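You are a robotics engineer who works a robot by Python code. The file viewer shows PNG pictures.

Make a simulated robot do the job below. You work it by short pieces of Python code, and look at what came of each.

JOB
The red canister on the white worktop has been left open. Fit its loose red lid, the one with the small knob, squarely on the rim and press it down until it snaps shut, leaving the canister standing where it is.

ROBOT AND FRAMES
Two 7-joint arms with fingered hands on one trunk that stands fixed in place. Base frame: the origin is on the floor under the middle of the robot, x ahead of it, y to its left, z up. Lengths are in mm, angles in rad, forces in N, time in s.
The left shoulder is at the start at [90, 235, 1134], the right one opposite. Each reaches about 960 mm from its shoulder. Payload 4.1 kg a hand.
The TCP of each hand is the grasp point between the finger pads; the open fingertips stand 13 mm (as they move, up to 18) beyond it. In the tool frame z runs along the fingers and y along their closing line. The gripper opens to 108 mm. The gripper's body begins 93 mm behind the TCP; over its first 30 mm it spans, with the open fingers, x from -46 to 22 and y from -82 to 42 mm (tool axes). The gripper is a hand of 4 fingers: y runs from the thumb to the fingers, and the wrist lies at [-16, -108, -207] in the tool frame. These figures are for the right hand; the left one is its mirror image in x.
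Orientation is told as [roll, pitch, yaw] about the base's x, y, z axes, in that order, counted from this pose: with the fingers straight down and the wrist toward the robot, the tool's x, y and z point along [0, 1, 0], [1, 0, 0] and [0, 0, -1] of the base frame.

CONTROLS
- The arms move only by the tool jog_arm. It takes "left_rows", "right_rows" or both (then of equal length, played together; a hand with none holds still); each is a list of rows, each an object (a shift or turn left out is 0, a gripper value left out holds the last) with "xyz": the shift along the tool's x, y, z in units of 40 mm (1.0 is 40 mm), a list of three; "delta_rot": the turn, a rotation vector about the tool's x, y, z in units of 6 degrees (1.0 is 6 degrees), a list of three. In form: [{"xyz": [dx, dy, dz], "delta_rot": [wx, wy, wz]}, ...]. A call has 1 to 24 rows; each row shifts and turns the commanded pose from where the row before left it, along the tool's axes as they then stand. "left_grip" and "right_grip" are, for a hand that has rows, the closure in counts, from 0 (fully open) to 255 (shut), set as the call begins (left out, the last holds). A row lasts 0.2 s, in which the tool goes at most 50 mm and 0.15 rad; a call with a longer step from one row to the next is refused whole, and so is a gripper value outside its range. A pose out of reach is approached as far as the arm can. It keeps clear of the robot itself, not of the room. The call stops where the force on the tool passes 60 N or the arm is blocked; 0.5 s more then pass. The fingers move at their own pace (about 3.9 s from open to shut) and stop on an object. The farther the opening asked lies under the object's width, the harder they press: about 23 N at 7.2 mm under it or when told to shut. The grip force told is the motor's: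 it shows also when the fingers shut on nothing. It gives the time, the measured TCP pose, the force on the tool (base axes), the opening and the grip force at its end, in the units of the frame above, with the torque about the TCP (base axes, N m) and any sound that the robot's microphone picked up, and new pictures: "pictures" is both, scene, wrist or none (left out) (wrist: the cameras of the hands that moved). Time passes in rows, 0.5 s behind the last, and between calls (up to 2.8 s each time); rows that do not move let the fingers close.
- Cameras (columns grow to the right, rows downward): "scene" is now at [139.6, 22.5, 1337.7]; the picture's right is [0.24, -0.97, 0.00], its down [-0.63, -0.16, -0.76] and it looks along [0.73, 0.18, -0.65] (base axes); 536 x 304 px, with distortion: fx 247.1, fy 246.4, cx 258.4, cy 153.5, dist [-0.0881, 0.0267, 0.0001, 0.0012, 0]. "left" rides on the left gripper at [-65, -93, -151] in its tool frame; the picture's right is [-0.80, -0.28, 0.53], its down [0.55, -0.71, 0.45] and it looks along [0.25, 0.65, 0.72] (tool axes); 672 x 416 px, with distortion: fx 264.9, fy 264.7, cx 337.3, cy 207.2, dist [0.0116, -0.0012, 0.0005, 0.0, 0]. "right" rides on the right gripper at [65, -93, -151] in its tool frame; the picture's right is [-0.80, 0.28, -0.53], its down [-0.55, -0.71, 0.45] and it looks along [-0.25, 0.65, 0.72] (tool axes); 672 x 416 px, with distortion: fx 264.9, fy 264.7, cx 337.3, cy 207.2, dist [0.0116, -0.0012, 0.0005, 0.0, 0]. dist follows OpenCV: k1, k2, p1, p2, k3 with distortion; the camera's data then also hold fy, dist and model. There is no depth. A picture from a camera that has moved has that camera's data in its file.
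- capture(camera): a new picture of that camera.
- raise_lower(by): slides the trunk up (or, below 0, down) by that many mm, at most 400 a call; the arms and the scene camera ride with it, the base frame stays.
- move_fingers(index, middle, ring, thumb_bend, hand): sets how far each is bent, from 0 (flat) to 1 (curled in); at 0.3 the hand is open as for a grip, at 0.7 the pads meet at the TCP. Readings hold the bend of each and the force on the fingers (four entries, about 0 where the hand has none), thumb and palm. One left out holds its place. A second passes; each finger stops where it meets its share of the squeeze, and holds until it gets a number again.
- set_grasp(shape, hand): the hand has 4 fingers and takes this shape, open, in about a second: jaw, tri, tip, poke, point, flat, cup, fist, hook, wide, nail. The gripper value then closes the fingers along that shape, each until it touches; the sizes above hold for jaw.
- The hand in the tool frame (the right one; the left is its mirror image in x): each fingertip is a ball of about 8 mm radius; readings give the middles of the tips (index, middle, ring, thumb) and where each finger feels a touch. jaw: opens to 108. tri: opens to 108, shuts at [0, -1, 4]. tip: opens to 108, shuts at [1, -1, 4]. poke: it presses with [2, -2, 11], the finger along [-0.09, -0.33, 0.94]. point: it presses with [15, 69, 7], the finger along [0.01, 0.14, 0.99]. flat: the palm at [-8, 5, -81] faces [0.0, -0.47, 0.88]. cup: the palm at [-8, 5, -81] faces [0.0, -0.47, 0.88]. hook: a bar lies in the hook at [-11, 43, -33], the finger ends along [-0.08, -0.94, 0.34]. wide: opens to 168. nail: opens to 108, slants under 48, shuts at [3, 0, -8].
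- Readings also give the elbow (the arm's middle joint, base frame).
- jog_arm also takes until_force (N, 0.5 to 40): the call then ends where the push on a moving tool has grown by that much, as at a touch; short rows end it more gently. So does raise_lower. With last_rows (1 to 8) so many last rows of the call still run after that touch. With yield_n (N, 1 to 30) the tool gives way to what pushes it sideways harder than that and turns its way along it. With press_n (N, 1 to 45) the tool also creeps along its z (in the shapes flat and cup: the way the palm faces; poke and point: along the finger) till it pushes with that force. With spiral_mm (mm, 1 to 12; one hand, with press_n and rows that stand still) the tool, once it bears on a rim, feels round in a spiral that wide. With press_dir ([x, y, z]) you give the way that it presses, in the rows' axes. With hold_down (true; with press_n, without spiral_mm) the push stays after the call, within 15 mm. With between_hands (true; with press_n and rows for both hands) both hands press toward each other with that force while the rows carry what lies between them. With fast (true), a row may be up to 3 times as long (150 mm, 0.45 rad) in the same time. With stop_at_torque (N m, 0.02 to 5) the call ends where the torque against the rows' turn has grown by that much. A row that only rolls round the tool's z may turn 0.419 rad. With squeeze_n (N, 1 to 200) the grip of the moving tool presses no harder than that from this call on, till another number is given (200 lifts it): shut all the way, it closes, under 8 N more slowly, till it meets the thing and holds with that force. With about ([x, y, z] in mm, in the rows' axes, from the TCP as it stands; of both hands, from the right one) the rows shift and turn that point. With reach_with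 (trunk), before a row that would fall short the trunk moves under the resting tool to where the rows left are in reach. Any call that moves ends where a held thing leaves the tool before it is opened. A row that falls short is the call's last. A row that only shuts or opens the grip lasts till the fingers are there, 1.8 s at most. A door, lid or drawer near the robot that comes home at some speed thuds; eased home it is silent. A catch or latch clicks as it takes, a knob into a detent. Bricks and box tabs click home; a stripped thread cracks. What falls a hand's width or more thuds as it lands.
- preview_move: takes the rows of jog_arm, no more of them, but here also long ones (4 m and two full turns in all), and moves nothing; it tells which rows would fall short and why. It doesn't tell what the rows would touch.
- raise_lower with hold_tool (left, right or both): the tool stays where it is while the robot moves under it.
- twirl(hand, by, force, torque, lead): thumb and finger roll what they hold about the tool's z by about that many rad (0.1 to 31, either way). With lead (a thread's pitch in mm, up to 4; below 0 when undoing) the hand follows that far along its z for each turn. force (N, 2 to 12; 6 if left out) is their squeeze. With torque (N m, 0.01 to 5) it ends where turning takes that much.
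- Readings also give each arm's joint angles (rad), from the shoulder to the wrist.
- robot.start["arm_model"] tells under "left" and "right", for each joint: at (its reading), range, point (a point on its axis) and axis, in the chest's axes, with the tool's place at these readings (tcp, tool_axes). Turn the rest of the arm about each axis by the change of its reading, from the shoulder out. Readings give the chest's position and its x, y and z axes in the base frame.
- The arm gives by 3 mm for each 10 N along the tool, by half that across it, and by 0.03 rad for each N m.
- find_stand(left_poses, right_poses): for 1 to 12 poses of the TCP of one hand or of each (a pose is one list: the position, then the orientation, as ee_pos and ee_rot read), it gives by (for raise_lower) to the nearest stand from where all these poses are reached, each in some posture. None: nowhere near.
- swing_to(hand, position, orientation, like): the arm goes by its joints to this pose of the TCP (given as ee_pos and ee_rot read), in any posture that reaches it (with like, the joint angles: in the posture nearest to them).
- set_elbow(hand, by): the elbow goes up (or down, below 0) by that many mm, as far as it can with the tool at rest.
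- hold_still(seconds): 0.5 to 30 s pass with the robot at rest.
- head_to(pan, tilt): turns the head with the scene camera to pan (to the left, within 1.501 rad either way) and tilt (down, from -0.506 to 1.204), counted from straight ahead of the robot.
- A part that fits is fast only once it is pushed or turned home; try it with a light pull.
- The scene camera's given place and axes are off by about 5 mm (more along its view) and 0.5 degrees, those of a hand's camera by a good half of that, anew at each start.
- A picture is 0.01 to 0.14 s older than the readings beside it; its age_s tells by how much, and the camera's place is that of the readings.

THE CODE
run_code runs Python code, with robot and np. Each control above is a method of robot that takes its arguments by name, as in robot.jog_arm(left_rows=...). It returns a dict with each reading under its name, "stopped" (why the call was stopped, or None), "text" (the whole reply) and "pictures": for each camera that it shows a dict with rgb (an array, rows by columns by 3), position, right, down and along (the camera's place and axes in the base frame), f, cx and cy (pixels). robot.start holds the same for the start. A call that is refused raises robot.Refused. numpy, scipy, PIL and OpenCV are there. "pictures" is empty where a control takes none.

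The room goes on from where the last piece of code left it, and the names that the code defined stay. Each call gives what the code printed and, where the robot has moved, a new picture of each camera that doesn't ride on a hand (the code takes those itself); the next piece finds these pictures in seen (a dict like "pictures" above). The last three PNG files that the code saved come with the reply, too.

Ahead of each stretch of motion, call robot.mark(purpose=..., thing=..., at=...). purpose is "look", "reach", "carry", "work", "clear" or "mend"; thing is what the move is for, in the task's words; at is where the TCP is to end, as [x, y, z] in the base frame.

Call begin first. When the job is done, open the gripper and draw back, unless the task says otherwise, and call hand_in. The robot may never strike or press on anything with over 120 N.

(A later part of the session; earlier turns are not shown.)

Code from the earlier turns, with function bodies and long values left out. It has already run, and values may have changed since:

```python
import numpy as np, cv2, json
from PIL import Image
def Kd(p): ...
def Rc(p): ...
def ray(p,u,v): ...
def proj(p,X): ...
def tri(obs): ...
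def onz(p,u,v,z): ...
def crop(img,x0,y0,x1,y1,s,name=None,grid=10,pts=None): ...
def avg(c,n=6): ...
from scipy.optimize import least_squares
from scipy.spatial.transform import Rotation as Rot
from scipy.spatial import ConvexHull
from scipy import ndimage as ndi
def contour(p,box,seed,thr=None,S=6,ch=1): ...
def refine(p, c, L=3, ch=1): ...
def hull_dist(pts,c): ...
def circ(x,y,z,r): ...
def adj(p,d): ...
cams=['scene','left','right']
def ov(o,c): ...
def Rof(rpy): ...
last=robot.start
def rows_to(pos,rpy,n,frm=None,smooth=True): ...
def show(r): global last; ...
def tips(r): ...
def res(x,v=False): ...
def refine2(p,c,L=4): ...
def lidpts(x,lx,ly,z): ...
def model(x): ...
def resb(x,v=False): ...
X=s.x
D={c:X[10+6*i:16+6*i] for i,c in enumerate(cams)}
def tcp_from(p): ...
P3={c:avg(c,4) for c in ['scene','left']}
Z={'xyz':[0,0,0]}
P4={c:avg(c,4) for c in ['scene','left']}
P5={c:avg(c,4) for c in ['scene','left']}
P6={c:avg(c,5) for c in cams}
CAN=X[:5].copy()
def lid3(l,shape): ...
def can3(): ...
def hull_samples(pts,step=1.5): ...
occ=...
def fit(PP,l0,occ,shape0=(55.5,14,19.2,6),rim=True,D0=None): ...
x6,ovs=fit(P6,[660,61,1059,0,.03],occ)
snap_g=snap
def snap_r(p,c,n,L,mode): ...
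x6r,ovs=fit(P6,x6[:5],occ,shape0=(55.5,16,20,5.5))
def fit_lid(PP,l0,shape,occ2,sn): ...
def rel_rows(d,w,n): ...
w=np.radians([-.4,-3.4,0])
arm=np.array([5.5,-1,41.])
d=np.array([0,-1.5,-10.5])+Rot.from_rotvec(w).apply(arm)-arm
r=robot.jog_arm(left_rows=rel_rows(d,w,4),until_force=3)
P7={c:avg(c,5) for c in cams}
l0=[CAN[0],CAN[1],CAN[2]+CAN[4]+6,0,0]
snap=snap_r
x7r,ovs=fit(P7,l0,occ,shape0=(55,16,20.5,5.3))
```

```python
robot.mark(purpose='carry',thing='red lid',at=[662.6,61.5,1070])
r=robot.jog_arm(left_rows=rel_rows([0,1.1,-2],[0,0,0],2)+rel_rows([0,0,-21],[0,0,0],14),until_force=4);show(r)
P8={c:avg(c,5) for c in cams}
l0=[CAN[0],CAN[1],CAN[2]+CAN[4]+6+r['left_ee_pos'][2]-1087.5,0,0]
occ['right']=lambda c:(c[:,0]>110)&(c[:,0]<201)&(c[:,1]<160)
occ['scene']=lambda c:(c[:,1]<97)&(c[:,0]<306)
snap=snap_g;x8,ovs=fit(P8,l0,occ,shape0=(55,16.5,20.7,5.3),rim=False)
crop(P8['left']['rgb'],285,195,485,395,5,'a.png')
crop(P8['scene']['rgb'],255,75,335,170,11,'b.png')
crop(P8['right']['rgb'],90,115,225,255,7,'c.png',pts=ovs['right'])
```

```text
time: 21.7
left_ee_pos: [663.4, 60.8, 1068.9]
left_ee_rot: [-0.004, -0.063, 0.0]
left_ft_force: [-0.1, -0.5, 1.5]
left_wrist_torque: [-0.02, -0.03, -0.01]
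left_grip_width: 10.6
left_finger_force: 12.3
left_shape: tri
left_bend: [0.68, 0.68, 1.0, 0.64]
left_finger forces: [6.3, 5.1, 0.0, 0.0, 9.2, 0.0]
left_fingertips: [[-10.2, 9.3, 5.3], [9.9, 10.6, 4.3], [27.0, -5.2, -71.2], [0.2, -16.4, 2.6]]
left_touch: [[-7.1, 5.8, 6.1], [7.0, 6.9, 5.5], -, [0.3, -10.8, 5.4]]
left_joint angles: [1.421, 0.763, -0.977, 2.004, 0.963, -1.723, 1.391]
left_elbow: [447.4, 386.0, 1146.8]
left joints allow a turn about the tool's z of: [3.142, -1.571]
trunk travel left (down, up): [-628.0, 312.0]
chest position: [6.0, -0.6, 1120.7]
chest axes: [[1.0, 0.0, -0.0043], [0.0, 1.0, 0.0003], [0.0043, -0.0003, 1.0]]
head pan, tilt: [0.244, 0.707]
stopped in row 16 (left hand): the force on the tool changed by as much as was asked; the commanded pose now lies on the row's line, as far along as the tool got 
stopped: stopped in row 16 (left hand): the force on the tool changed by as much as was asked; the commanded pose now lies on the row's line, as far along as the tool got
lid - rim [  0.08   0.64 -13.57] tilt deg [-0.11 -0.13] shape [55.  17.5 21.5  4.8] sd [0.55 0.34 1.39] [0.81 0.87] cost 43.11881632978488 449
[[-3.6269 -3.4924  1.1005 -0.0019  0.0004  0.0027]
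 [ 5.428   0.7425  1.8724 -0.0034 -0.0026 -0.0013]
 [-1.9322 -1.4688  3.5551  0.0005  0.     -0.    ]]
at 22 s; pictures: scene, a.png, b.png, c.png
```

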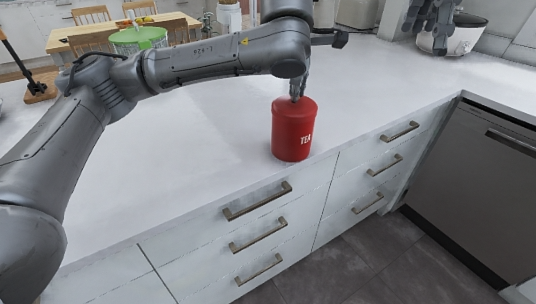

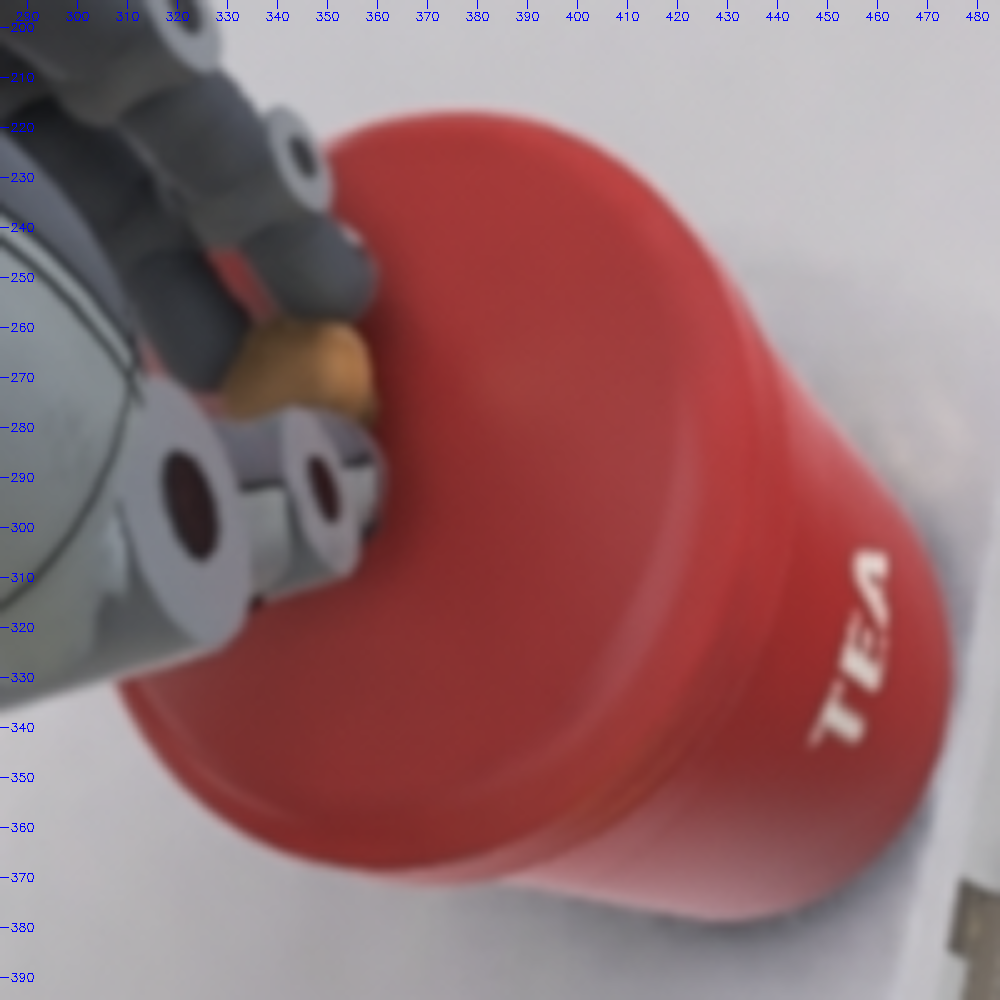

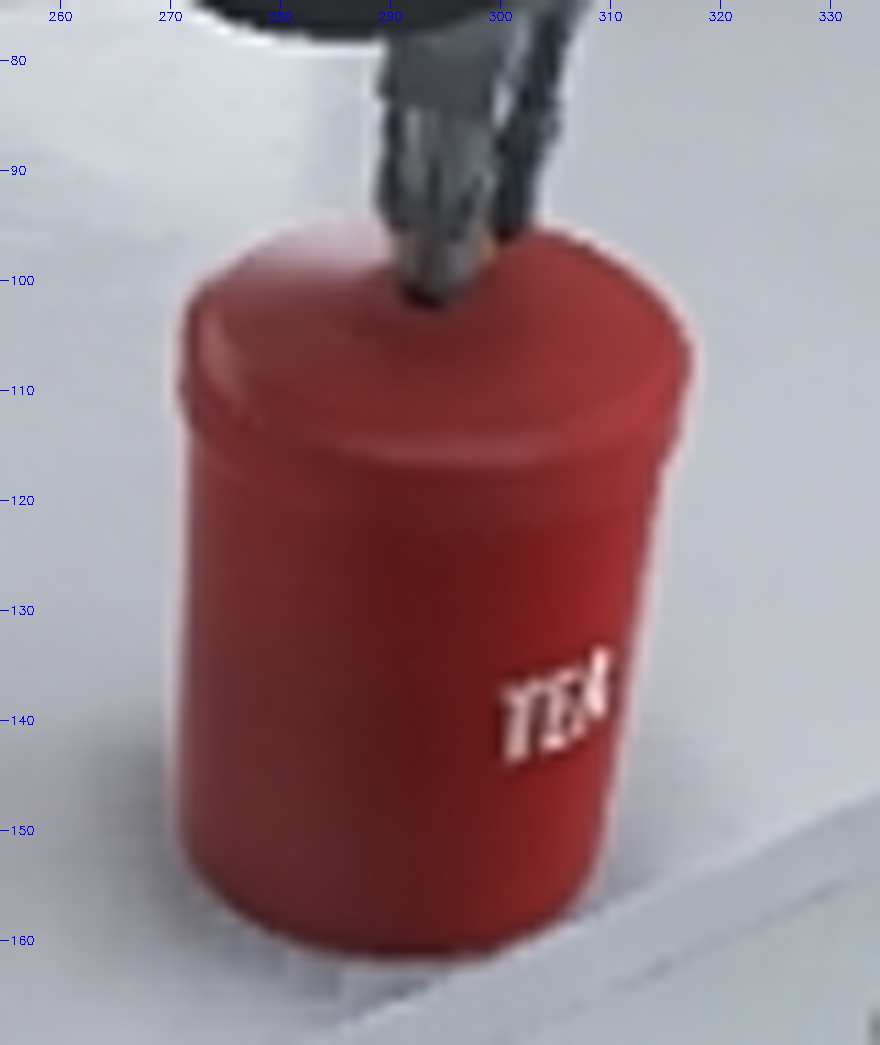

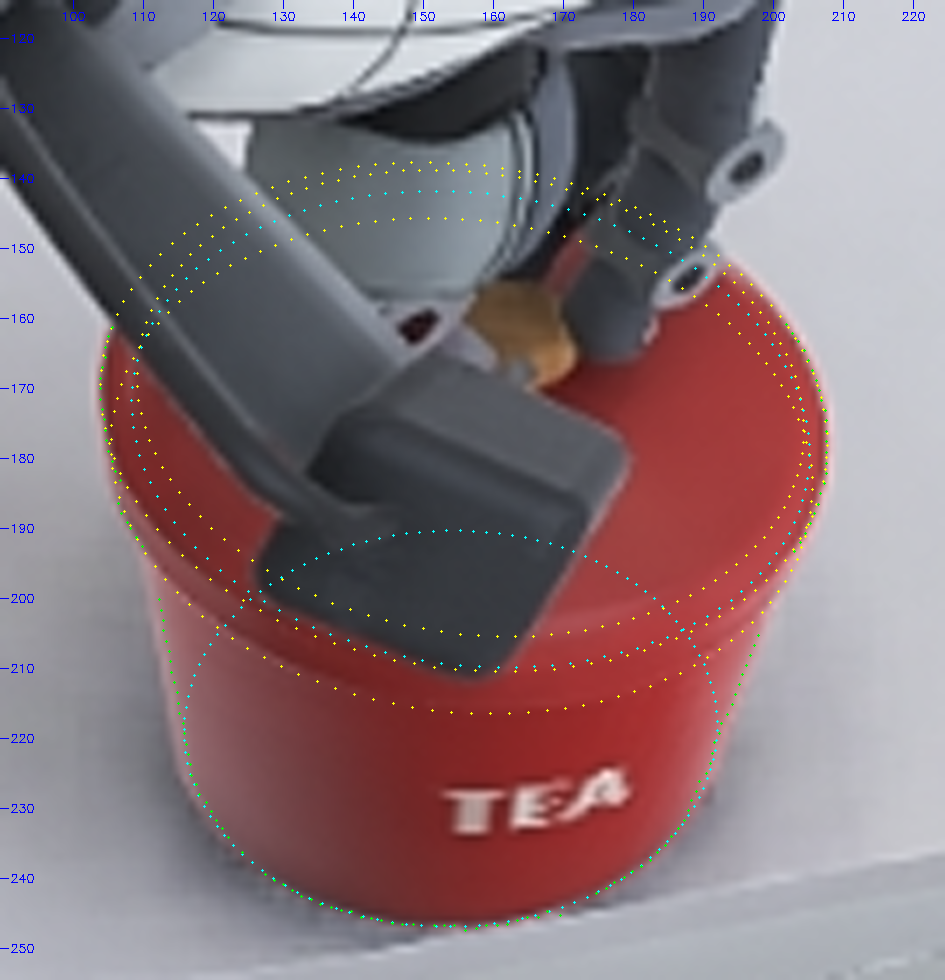

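```python
robot.mark(purpose='work',thing='red lid',at=[663,61,1063])
dn=(Rof(last['left_ee_rot']).T@[0,0,-1.]).tolist()
r=robot.jog_arm(left_rows=[Z]*8,press_n=22,press_dir=dn,squeeze_n=16);show(r)
P9={c:avg(c,5) for c in cams}
snap=snap_g;x9,ovs=fit(P9,x8[:5]-[0,0,2,0,0],occ,shape0=(55,16.5,20.7,5.3),rim=False)
crop(P9['left']['rgb'],285,195,485,395,5,'a.png')
crop(P9['scene']['rgb'],255,75,335,170,11,'b.png')
crop(P9['right']['rgb'],90,115,225,255,7,'c.png',pts=ovs['right'])
```

```text
time: 23.8
left_ee_pos: [663.3, 60.8, 1065.6]
left_ee_rot: [-0.006, -0.071, 0.002]
left_ft_force: [1.6, 0.4, 21.5]
left_mean force: [1.32, 0.38, 17.98]
left_wrist_torque: [-0.02, 0.03, 0.0]
left_grip_width: 10.5
left_finger_force: 16.1
left_shape: tri
left_bend: [0.68, 0.68, 1.0, 0.63]
left_finger forces: [10.4, 12.5, 0.0, 0.1, 19.4, 0.0]
left_fingertips: [[-10.8, 9.7, 4.8], [9.9, 10.6, 4.3], [27.0, -5.2, -71.2], [-0.7, -16.0, 3.0]]
left_touch: [[-6.3, 7.2, 6.1], [7.1, 7.0, 4.8], -, [0.3, -11.4, 5.1]]
left_joint angles: [1.41, 0.761, -0.979, 2.007, 0.944, -1.714, 1.393]
left_elbow: [446.4, 385.8, 1143.7]
left joints allow a turn about the tool's z of: [3.84, -1.745]
trunk travel left (down, up): [-628.0, 312.0]
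chest position: [3.1, -1.2, 1121.5]
chest axes: [[1.0, 0.0, -0.0023], [0.0, 1.0, 0.0004], [0.0023, -0.0004, 1.0]]
head pan, tilt: [0.244, 0.707]
heard: snap 
stopped: None
lid - rim [  0.15   0.33 -14.65] tilt deg [-0.33  0.39] shape [54.9 17.9 21.7  4.8] sd [0.55 0.34 1.35] [0.76 0.83] cost 45.46077352251385 459
[[-4.0398 -3.6553  1.3656 -0.001   0.0003  0.0024]
 [ 5.346   0.1288  2.0441 -0.0031 -0.0011 -0.0016]
 [-1.7361 -1.7826  2.7349 -0.0007 -0.0017 -0.0001]]
at 24 s; pictures: scene, a.png, b.png, c.png
```

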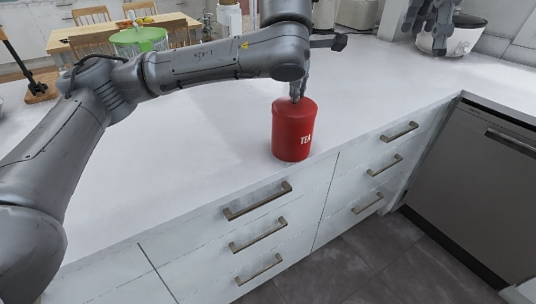

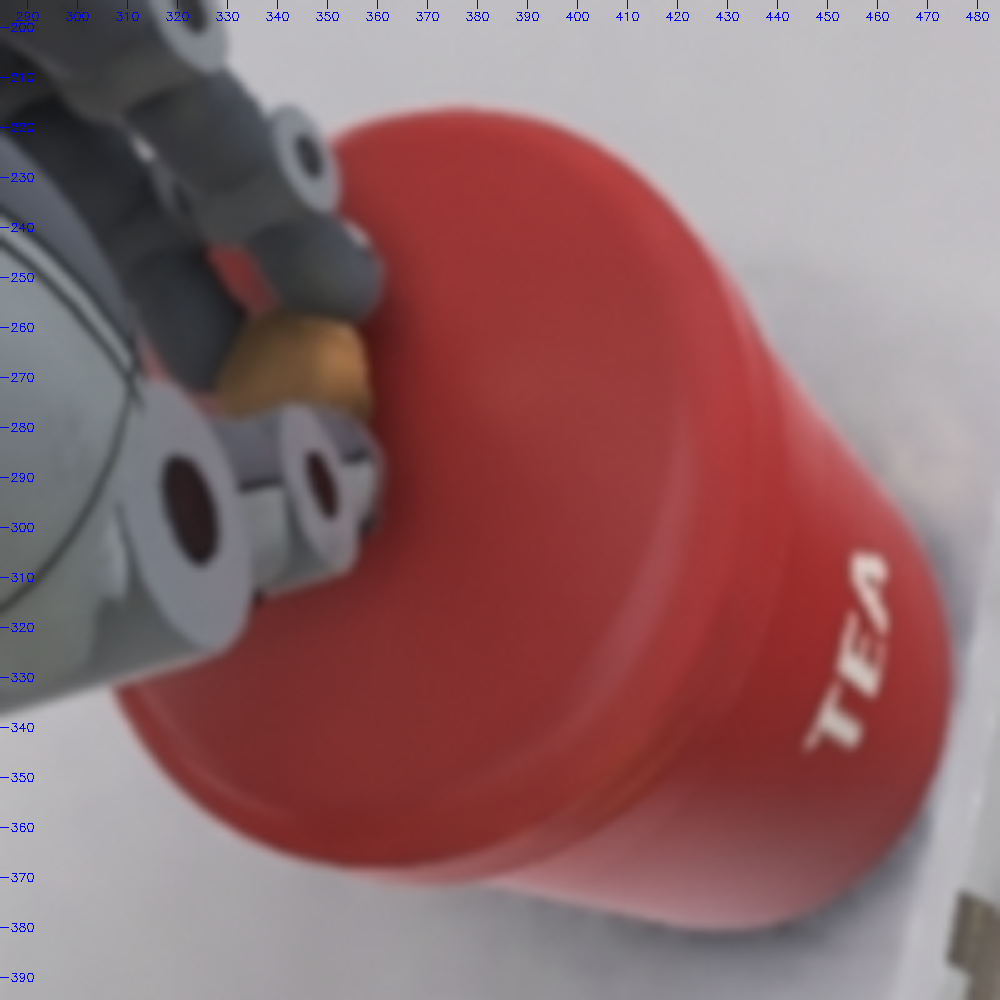

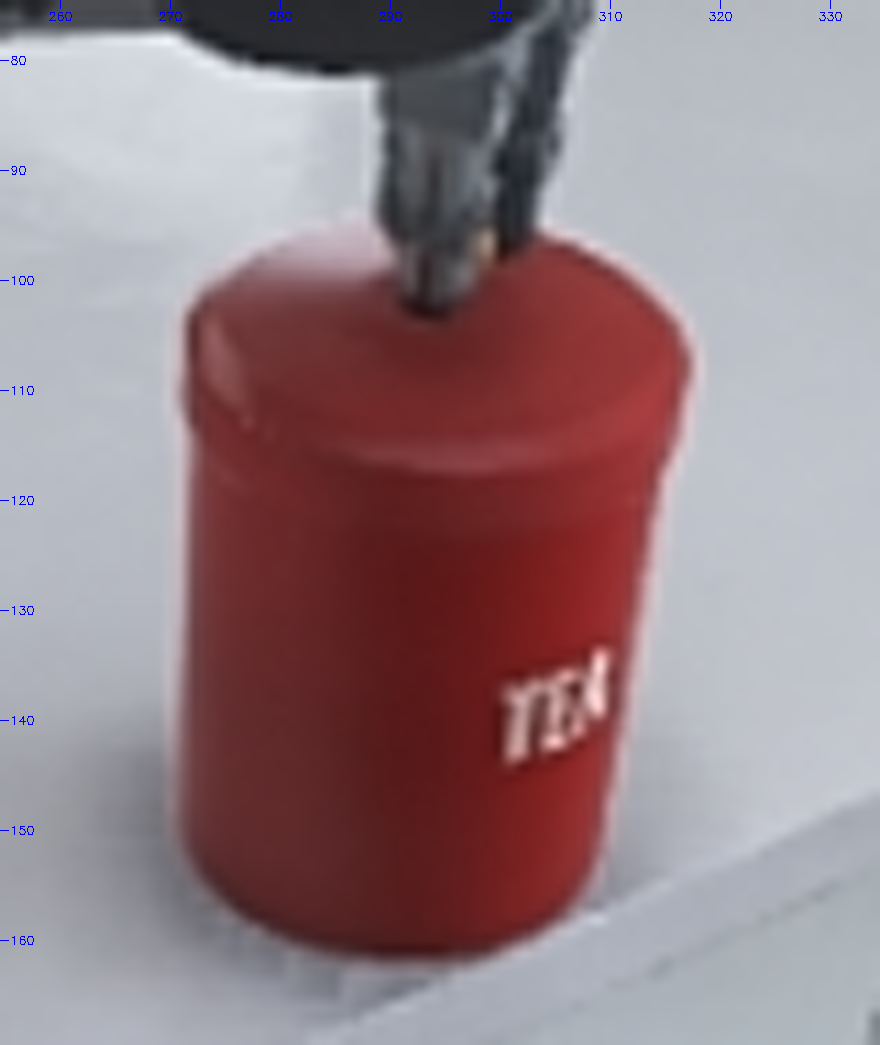

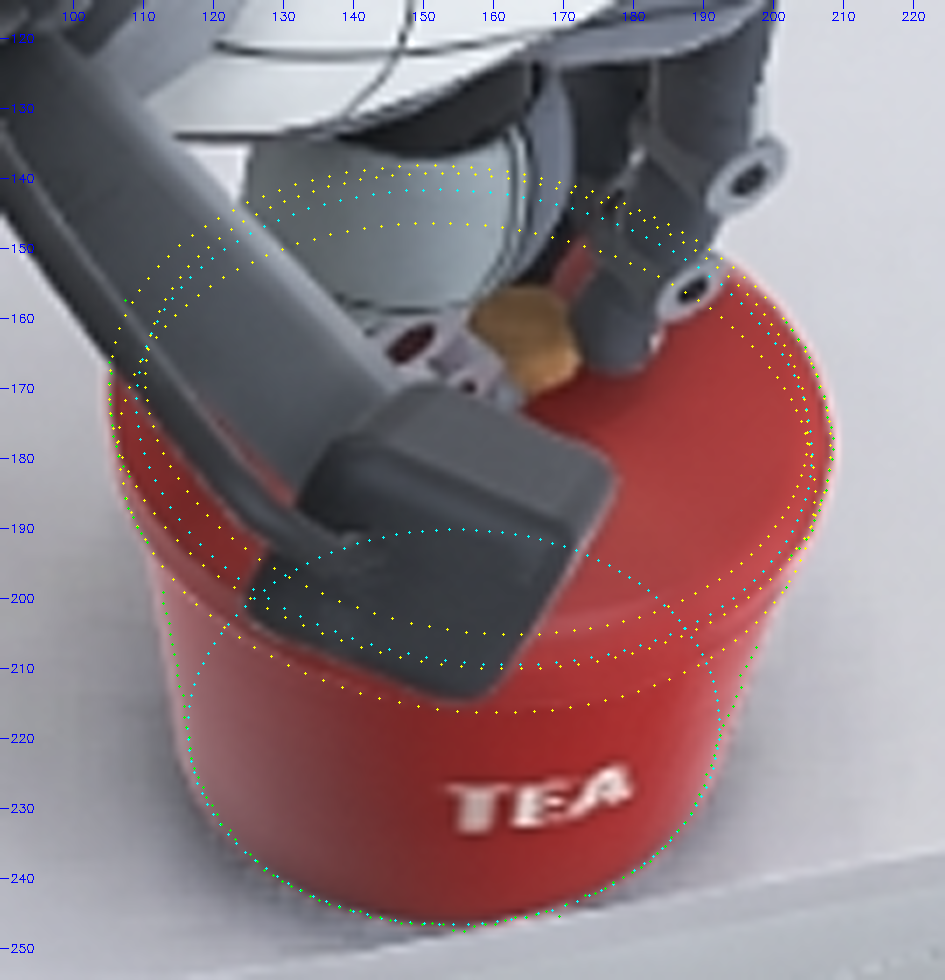

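```python
print(P8['scene']['position'],P9['scene']['position'],seen['scene']['position'])
robot.mark(purpose='work',thing='red lid',at=[663,61,1069])
r=robot.jog_arm(left_rows=rel_rows([0,0,4],[0,0,0],3)+[Z]*3);show(r)
```

```text
[ 140.5   20.7 1337.5] [ 138.    20.6 1337.9] [ 138.    20.6 1337.9]
time: 25.5
left_ee_pos: [662.3, 60.8, 1065.0]
left_ee_rot: [-0.01, -0.07, 0.003]
left_ft_force: [0.3, 1.6, 15.1]
left_mean force: [-0.26, 1.97, 14.01]
left_wrist_torque: [-0.02, 0.0, -0.02]
left_grip_width: 10.3
left_finger_force: 16.1
left_shape: tri
left_bend: [0.69, 0.68, 1.0, 0.63]
left_finger forces: [8.2, 11.0, 0.1, 0.0, 17.6, 0.0]
left_fingertips: [[-10.8, 9.7, 4.8], [10.6, 9.7, 3.8], [27.0, -5.2, -71.2], [-0.2, -15.6, 3.0]]
left_touch: [[-6.4, 5.4, 6.4], [7.2, 7.1, 5.2], -, [-0.5, -11.2, 4.9]]
left_joint angles: [1.41, 0.759, -0.976, 2.004, 0.949, -1.717, 1.393]
left_elbow: [443.7, 386.2, 1143.5]
left joints allow a turn about the tool's z of: [3.84, -1.745]
trunk travel left (down, up): [-628.0, 312.0]
chest position: [3.5, 1.8, 1121.1]
chest axes: [[1.0, 0.0, -0.0029], [0.0, 1.0, 0.0002], [0.0029, -0.0002, 1.0]]
head pan, tilt: [0.244, 0.707] 
stopped: None
at 26 s; pictures: scene
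```

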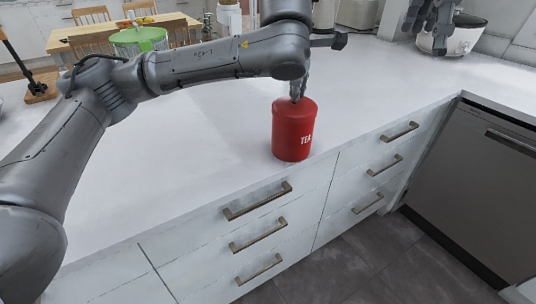

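```python
r=robot.jog_arm(left_rows=rel_rows([0,0,8],[0,0,0],5)+[Z]*4);show(r)
P10={c:avg(c,4) for c in cams}
Image.fromarray(np.hstack([crop(p['left']['rgb'],295,205,485,390,4) for p in (P9,P10)])).save('a.png')
Image.fromarray(np.hstack([crop(p['scene']['rgb'],255,75,335,170,9) for p in (P9,P10)])).save('b.png')
```

```text
time: 27.8
left_ee_pos: [662.5, 60.6, 1066.9]
left_ee_rot: [-0.008, -0.063, 0.002]
left_ft_force: [-0.1, 0.7, 0.3]
left_mean force: [-0.2, 0.41, 1.11]
left_wrist_torque: [0.01, 0.01, -0.01]
left_grip_width: 10.2
left_finger_force: 11.7
left_shape: tri
left_bend: [0.69, 0.68, 1.0, 0.64]
left_finger forces: [5.1, 4.8, 0.0, 0.0, 9.1, 0.0]
left_fingertips: [[-9.4, 8.7, 3.9], [10.6, 9.7, 3.8], [27.0, -5.2, -71.2], [-0.2, -15.6, 3.0]]
left_touch: [[-5.7, 6.1, 6.1], [7.2, 5.6, 5.9], -, [0.0, -10.8, 4.9]]
left_joint angles: [1.415, 0.759, -0.972, 2.004, 0.958, -1.723, 1.391]
left_elbow: [444.2, 384.4, 1145.4]
left joints allow a turn about the tool's z of: [3.142, -1.571]
trunk travel left (down, up): [-628.0, 312.0]
chest position: [4.8, -0.3, 1120.4]
chest axes: [[1.0, 0.0, -0.0044], [0.0, 1.0, 0.0003], [0.0044, -0.0003, 1.0]]
head pan, tilt: [0.244, 0.707] 
stopped: None
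at 28 s; pictures: scene, a.png, b.png
```

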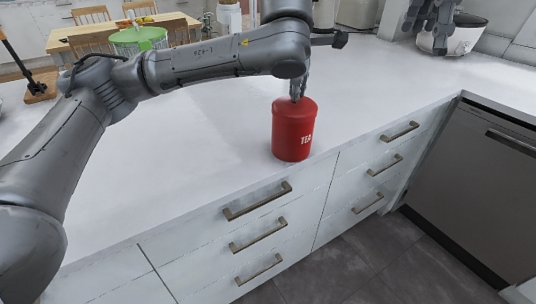

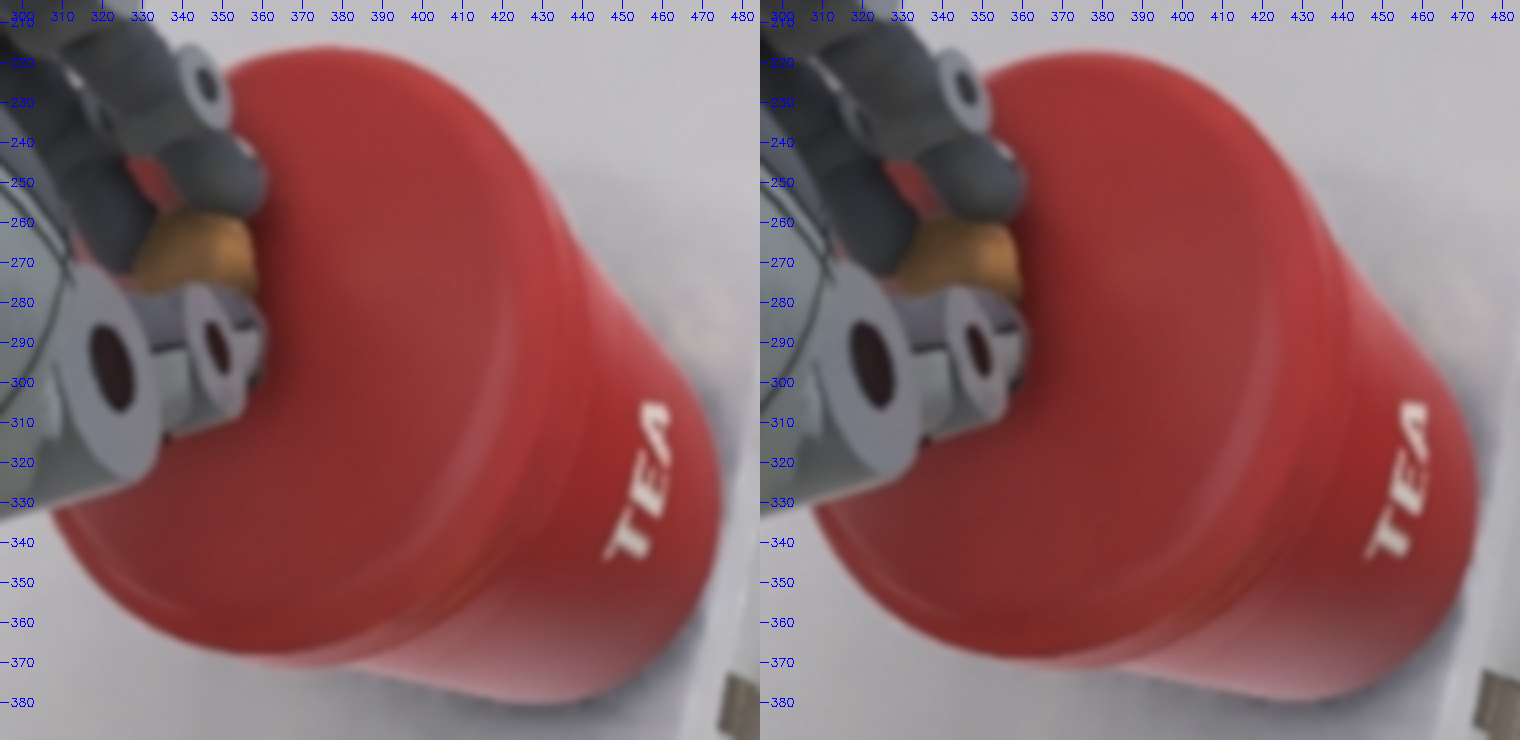

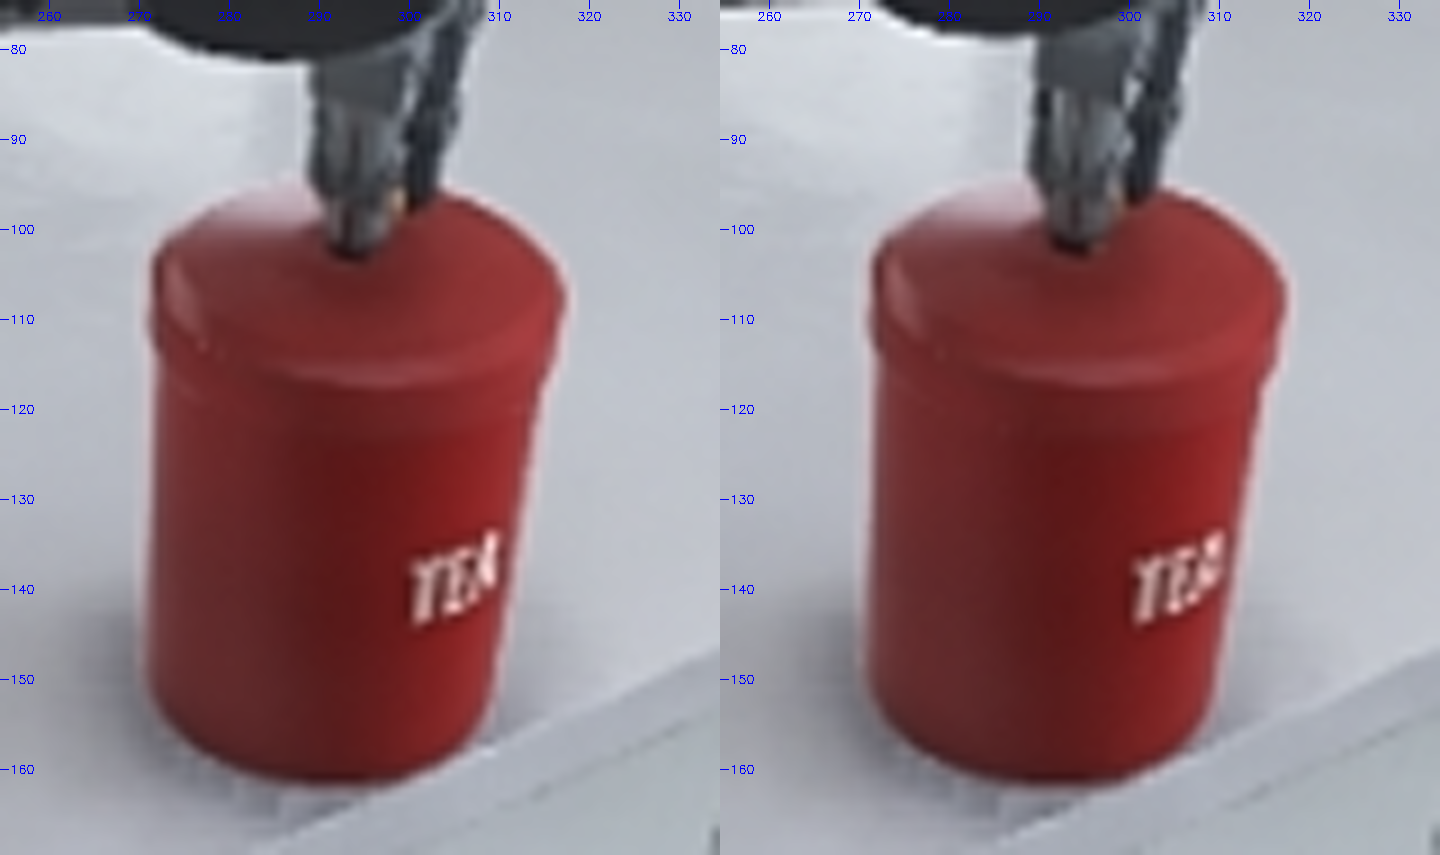

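```python
r=robot.jog_arm(left_rows=rel_rows([0,0,2.5],[0,0,0],2)+[Z]*4);show(r)
P11={c:avg(c,4) for c in cams}
Image.fromarray(np.hstack([crop(p['left']['rgb'],295,205,485,390,4) for p in (P10,P11)])).save('a.png')
Image.fromarray(np.hstack([crop(p['scene']['rgb'],255,75,335,170,9) for p in (P10,P11)])).save('b.png')
```

```text
time: 29.5
left_ee_pos: [661.6, 60.8, 1068.5]
left_ee_rot: [-0.005, -0.064, 0.001]
left_ft_force: [1.7, -0.2, -0.5]
left_mean force: [0.37, -0.43, -0.57]
left_wrist_torque: [0.03, -0.03, 0.02]
left_grip_width: 8.7
left_finger_force: 16.3
left_shape: tri
left_bend: [0.68, 0.68, 1.0, 0.64]
left_finger forces: [7.8, 7.7, 0.1, 0.0, 11.2, 0.0]
left_fingertips: [[-9.8, 9.0, 4.8], [9.1, 11.2, 4.4], [27.0, -5.2, -71.2], [0.2, -15.4, 2.7]]
left_touch: [[-6.7, 6.0, 5.4], [6.7, 7.1, 5.4], -, [-0.8, -9.7, 4.6]]
left_joint angles: [1.417, 0.761, -0.969, 2.005, 0.962, -1.724, 1.391]
left_elbow: [442.5, 384.0, 1145.1]
left joints allow a turn about the tool's z of: [3.142, -1.571]
trunk travel left (down, up): [-628.0, 312.0]
chest position: [5.1, -0.3, 1120.4]
chest axes: [[1.0, 0.0, -0.0046], [0.0, 1.0, 0.0003], [0.0046, -0.0003, 1.0]]
head pan, tilt: [0.244, 0.707]
heard: pop 
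stopped: None
at 30 s; pictures: scene, a.png, b.png
```

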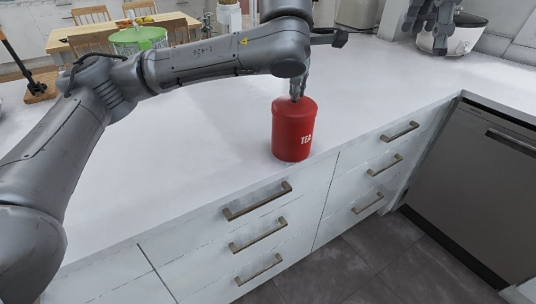

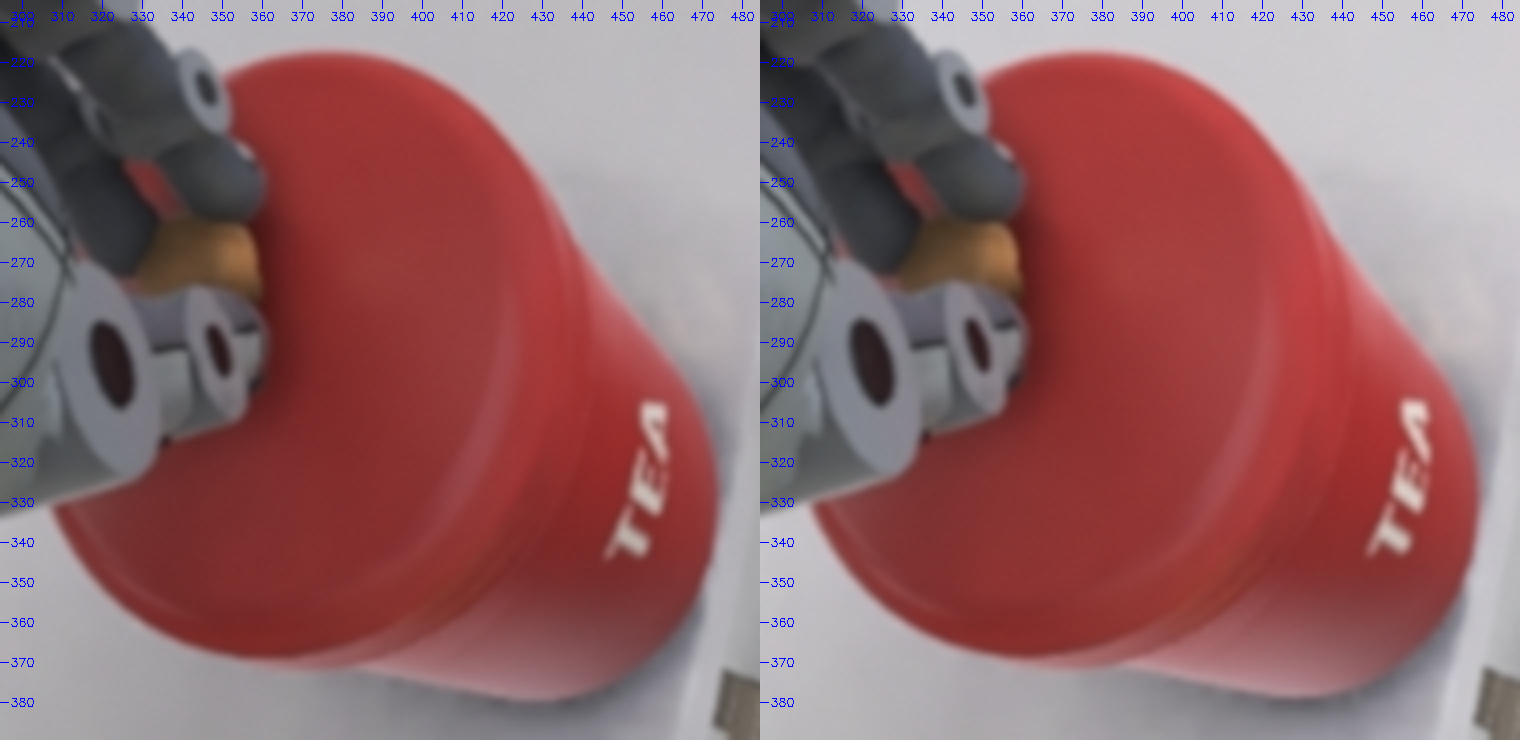

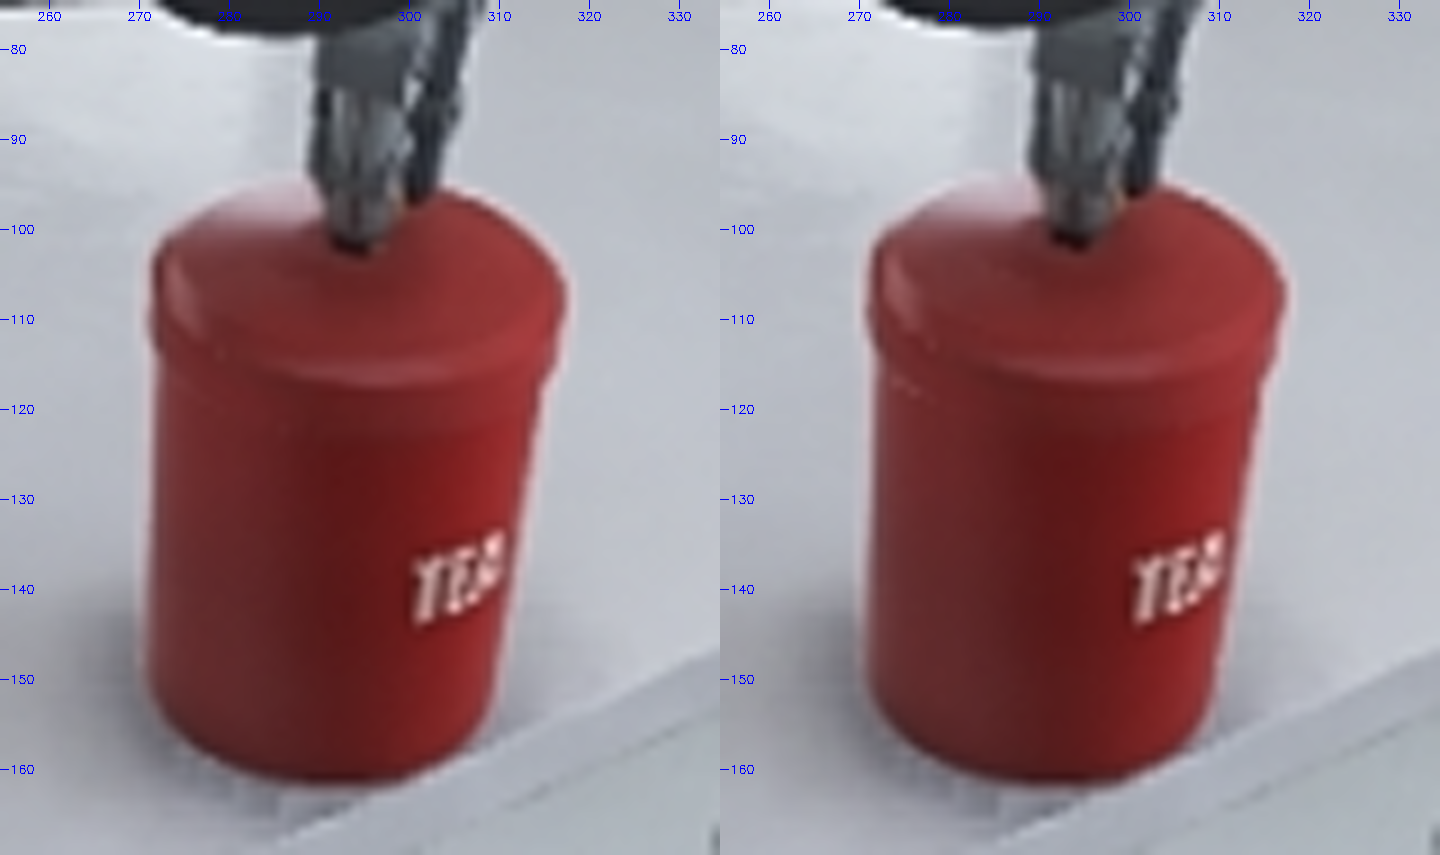

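```python
def shift(a,b,box):
    x0,y0,x1,y1=box
    A=ndi.gaussian_filter(a['rgb'].astype(float),(.8,.8,0));B=ndi.gaussian_filter(b['rgb'].astype(float),(.8,.8,0))
    yy,xx=np.mgrid[y0:y1,x0:x1]
    def f(s): return np.concatenate([(ndi.map_coordinates(B[...,k],[yy+s[1],xx+s[0]],order=3)*s[2+k]-A[y0:y1,x0:x1,k]).ravel() for k in range(3)])
    return least_squares(f,[0.01,0.01,1,1,1],diff_step=None).x[:2]
def lidrel(PP):
    a=shift(P9['scene'],PP['scene'],(305,93,322,120));a2=shift(P9['scene'],PP['scene'],(267,99,310,122));b=shift(P9['scene'],PP['scene'],(266,130,315,166))
    return (a-b).round(2),(a2-b).round(2),shift(P9['scene'],PP['scene'],(266,130,315,166)).round(2),shift(P9['scene'],PP['scene'],(215,172,345,230)).round(2)
print(proj(P9['scene'],[[660,61,1045],[660,61,1046]]))
for n,PP in (('touch',P8),('eased',P10),('popped',P11)): print(n,lidrel(PP))
```

```text
[[295.38964818 105.3859283 ]
 [295.42878532 105.01507155]]
touch (array([ 0.08, -0.5 ]), array([-0.16, -0.54]), array([-0.02,  0.01]), array([-0.04,  0.12]))
eased (array([ 0.06, -0.16]), array([-0.16, -0.24]), array([0.15, 0.  ]), array([-0.04,  0.12]))
popped (array([-0.04, -0.55]), array([-0.25, -0.67]), array([0.13, 0.  ]), array([-0.04,  0.14]))
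at 30 s; pictures: none, as the robot has not moved
```

```python
robot.mark(purpose='mend',thing='red lid',at=[662.5,61,1085])
r=robot.jog_arm(left_rows=rel_rows([0,0,16.5],[0,0,0],5)+[Z]*4);show(r)
P12={c:avg(c,5) for c in cams}
occ['scene']=lambda c:(c[:,1]<92)&(c[:,0]<306)
snap=snap_g;x12,ovs=fit(P12,[CAN[0],CAN[1],CAN[2]+CAN[4]+3.5,0,0],occ,shape0=(55,16.5,20.7,5.3),rim=False)
crop(P12['scene']['rgb'],255,75,335,170,11,'b.png')
crop(P12['right']['rgb'],90,115,225,255,7,'c.png',pts=ovs['right'])
print(shift(P9['scene'],P12['scene'],(266,130,315,166)))
```

```text
time: 31.8
left_ee_pos: [663.9, 60.4, 1085.0]
left_ee_rot: [-0.008, -0.062, 0.003]
left_ft_force: [-0.3, 0.5, -0.1]
left_mean force: [-0.01, -0.2, -0.8]
left_wrist_torque: [0.03, -0.02, 0.01]
left_grip_width: 8.7
left_finger_force: 15.5
left_shape: tri
left_bend: [0.69, 0.69, 1.0, 0.64]
left_finger forces: [6.9, 6.2, 0.0, 0.1, 12.1, 0.0]
left_fingertips: [[-9.8, 8.6, 4.4], [10.5, 9.9, 3.4], [27.0, -5.2, -71.2], [0.2, -15.4, 2.7]]
left_touch: [[-5.8, 5.4, 6.0], [6.9, 6.6, 4.8], -, [-0.3, -9.7, 4.9]]
left_joint angles: [1.442, 0.761, -0.951, 1.991, 0.988, -1.74, 1.379]
left_elbow: [444.8, 382.3, 1157.2]
left joints allow a turn about the tool's z of: [2.967, -1.571]
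trunk travel left (down, up): [-628.0, 312.0]
chest position: [5.0, -0.2, 1120.4]
chest axes: [[1.0, 0.0, -0.0046], [0.0, 1.0, 0.0003], [0.0046, -0.0003, 1.0]]
head pan, tilt: [0.244, 0.707] 
stopped: None
lid - rim [-0.23  1.24  3.94] tilt deg [ 1.44 -0.31] shape [54.9 17.6 21.1  5.1] sd [0.54 0.34 1.17] [0.83 0.87] cost 43.83656196230114 490
[[-3.047  -3.7861  0.6129  0.0003  0.0008  0.0022]
 [ 4.9642  1.0324  1.2879 -0.0021 -0.0016 -0.0012]
 [-1.5637 -1.2951  3.5355  0.001   0.0005  0.    ]]
[0.15044935 0.00761067]
at 32 s; pictures: scene, b.png, c.png
```

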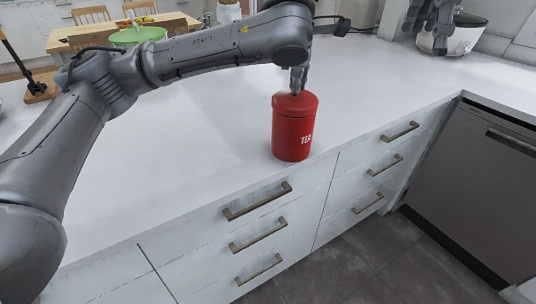

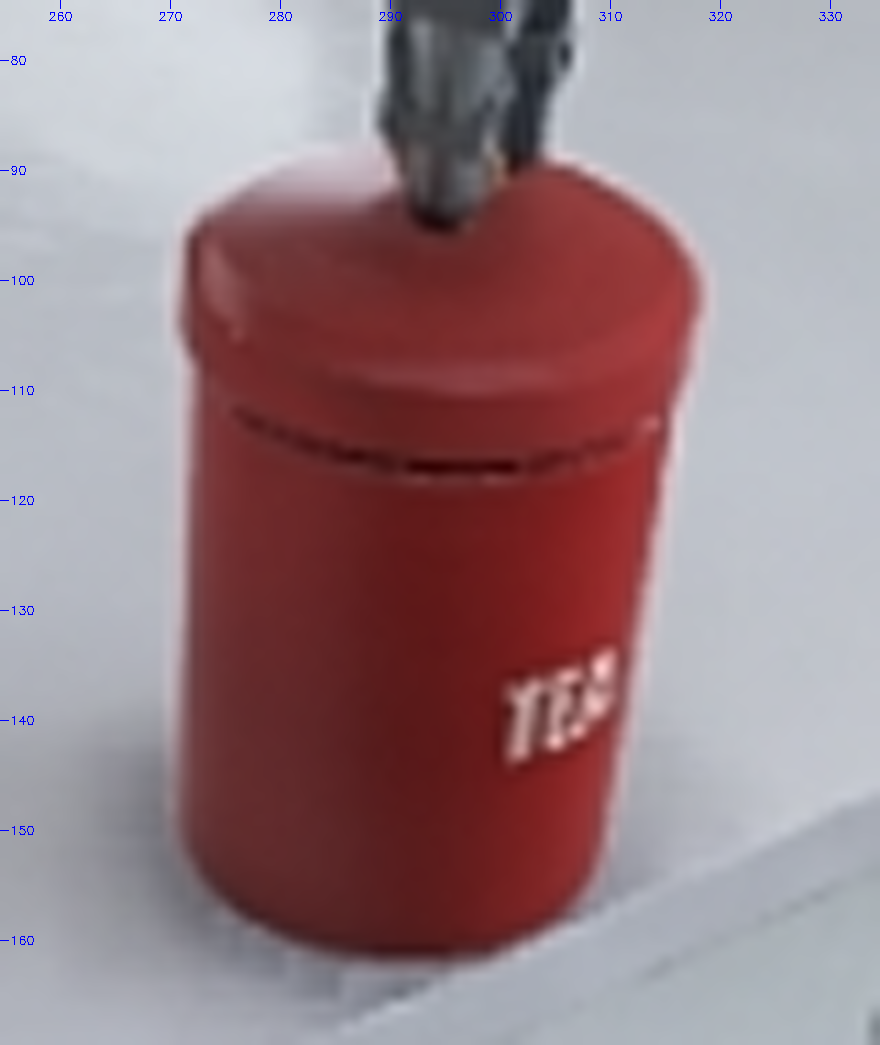

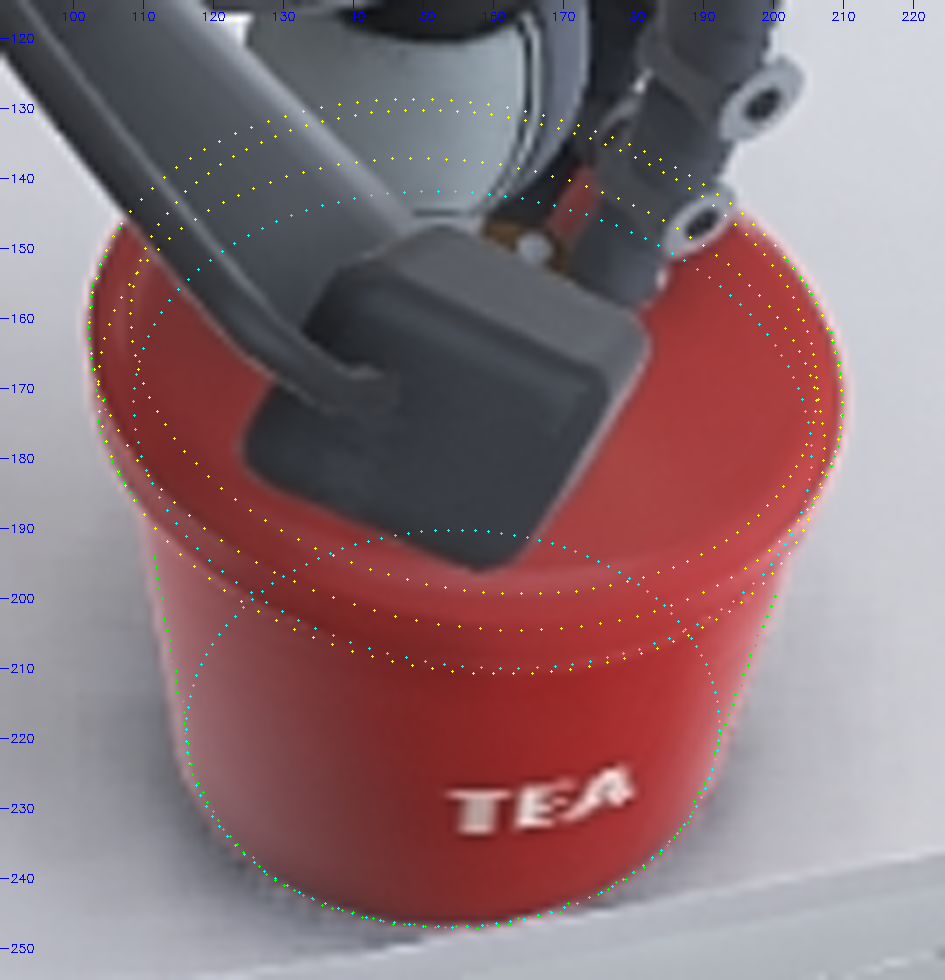

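```python
robot.mark(purpose='work',thing='red lid',at=[663,61,1064])
r=robot.jog_arm(left_rows=rel_rows([0,-.1,-2],np.radians([-.6,0,0]),2)+rel_rows([0,0,-22],[0,0,0],11),until_force=4);show(r)
if r['left_ee_pos'][2]<1071:
    dn=(Rof(last['left_ee_rot']).T@[0,0,-1.]).tolist()
    r=robot.jog_arm(left_rows=[Z]*9,press_n=38,press_dir=dn);show(r)
P13={c:avg(c,5) for c in cams}
print(lidrel(P13))
Image.fromarray(np.hstack([crop(p['left']['rgb'],295,205,485,390,4) for p in (P9,P13)])).save('a.png')
Image.fromarray(np.hstack([crop(p['scene']['rgb'],255,75,335,170,9) for p in (P9,P13)])).save('b.png')
```

```text
time: 34.9
left_ee_pos: [663.9, 61.0, 1067.2]
left_ee_rot: [-0.014, -0.065, 0.001]
left_ft_force: [0.0, -0.2, -0.7]
left_wrist_torque: [-0.01, 0.06, 0.0]
left_grip_width: 8.8
left_finger_force: 15.5
left_shape: tri
left_bend: [0.69, 0.69, 1.0, 0.64]
left_finger forces: [6.8, 6.3, 0.1, 0.0, 11.8, 0.0]
left_fingertips: [[-9.8, 8.6, 4.4], [10.5, 9.9, 3.4], [27.0, -5.2, -71.2], [-0.1, -15.4, 2.9]]
left_touch: [[-5.1, 6.1, 6.3], [7.4, 6.5, 4.9], -, [0.2, -10.3, 4.8]]
left_joint angles: [1.407, 0.759, -0.962, 2.007, 0.955, -1.723, 1.391]
left_elbow: [441.9, 388.8, 1142.7]
left joints allow a turn about the tool's z of: [3.142, -1.92]
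trunk travel left (down, up): [-628.0, 312.0]
chest position: [5.0, -0.2, 1120.4]
chest axes: [[1.0, 0.0, -0.0046], [0.0, 1.0, 0.0002], [0.0046, -0.0002, 1.0]]
head pan, tilt: [0.244, 0.707]
stopped in row 13 (left hand): the force on the tool changed by as much as was asked; the commanded pose now lies on the row's line, as far along as the tool got 
stopped: stopped in row 13 (left hand): the force on the tool changed by as much as was asked; the commanded pose now lies on the row's line, as far along as the tool got
time: 37.1
left_ee_pos: [662.1, 60.1, 1064.1]
left_ee_rot: [-0.023, -0.085, 0.004]
left_ft_force: [1.7, 1.9, 37.6]
left_mean force: [1.16, 0.54, 28.42]
left_wrist_torque: [0.01, -0.03, 0.03]
left_grip_width: 12.7
left_finger_force: 16.3
left_shape: tri
left_bend: [0.68, 0.69, 1.0, 0.62]
left_finger forces: [15.9, 15.8, 0.1, 0.0, 23.6, 0.0]
left_fingertips: [[-10.8, 10.8, 3.6], [9.9, 11.5, 2.7], [27.0, -5.2, -71.2], [-0.5, -15.2, 1.6]]
left_touch: [[-7.1, 7.8, 6.4], [7.7, 7.1, 4.3], -, [0.3, -10.4, 4.1]]
left_joint angles: [1.389, 0.757, -0.967, 2.011, 0.92, -1.707, 1.395]
left_elbow: [444.1, 387.5, 1135.7]
left joints allow a turn about the tool's z of: [4.014, -1.745]
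trunk travel left (down, up): [-628.0, 312.0]
chest position: [0.9, -0.6, 1120.8]
chest axes: [[1.0, 0.0, -0.0005], [0.0, 1.0, 0.0005], [0.0005, -0.0005, 1.0]]
head pan, tilt: [0.244, 0.707]
heard: snap 
stopped: None
(array([-0.15,  0.42]), array([0.04, 0.38]), array([ 0.18, -0.11]), array([ 0.  , -0.08]))
at 37 s; pictures: scene, a.png, b.png
```

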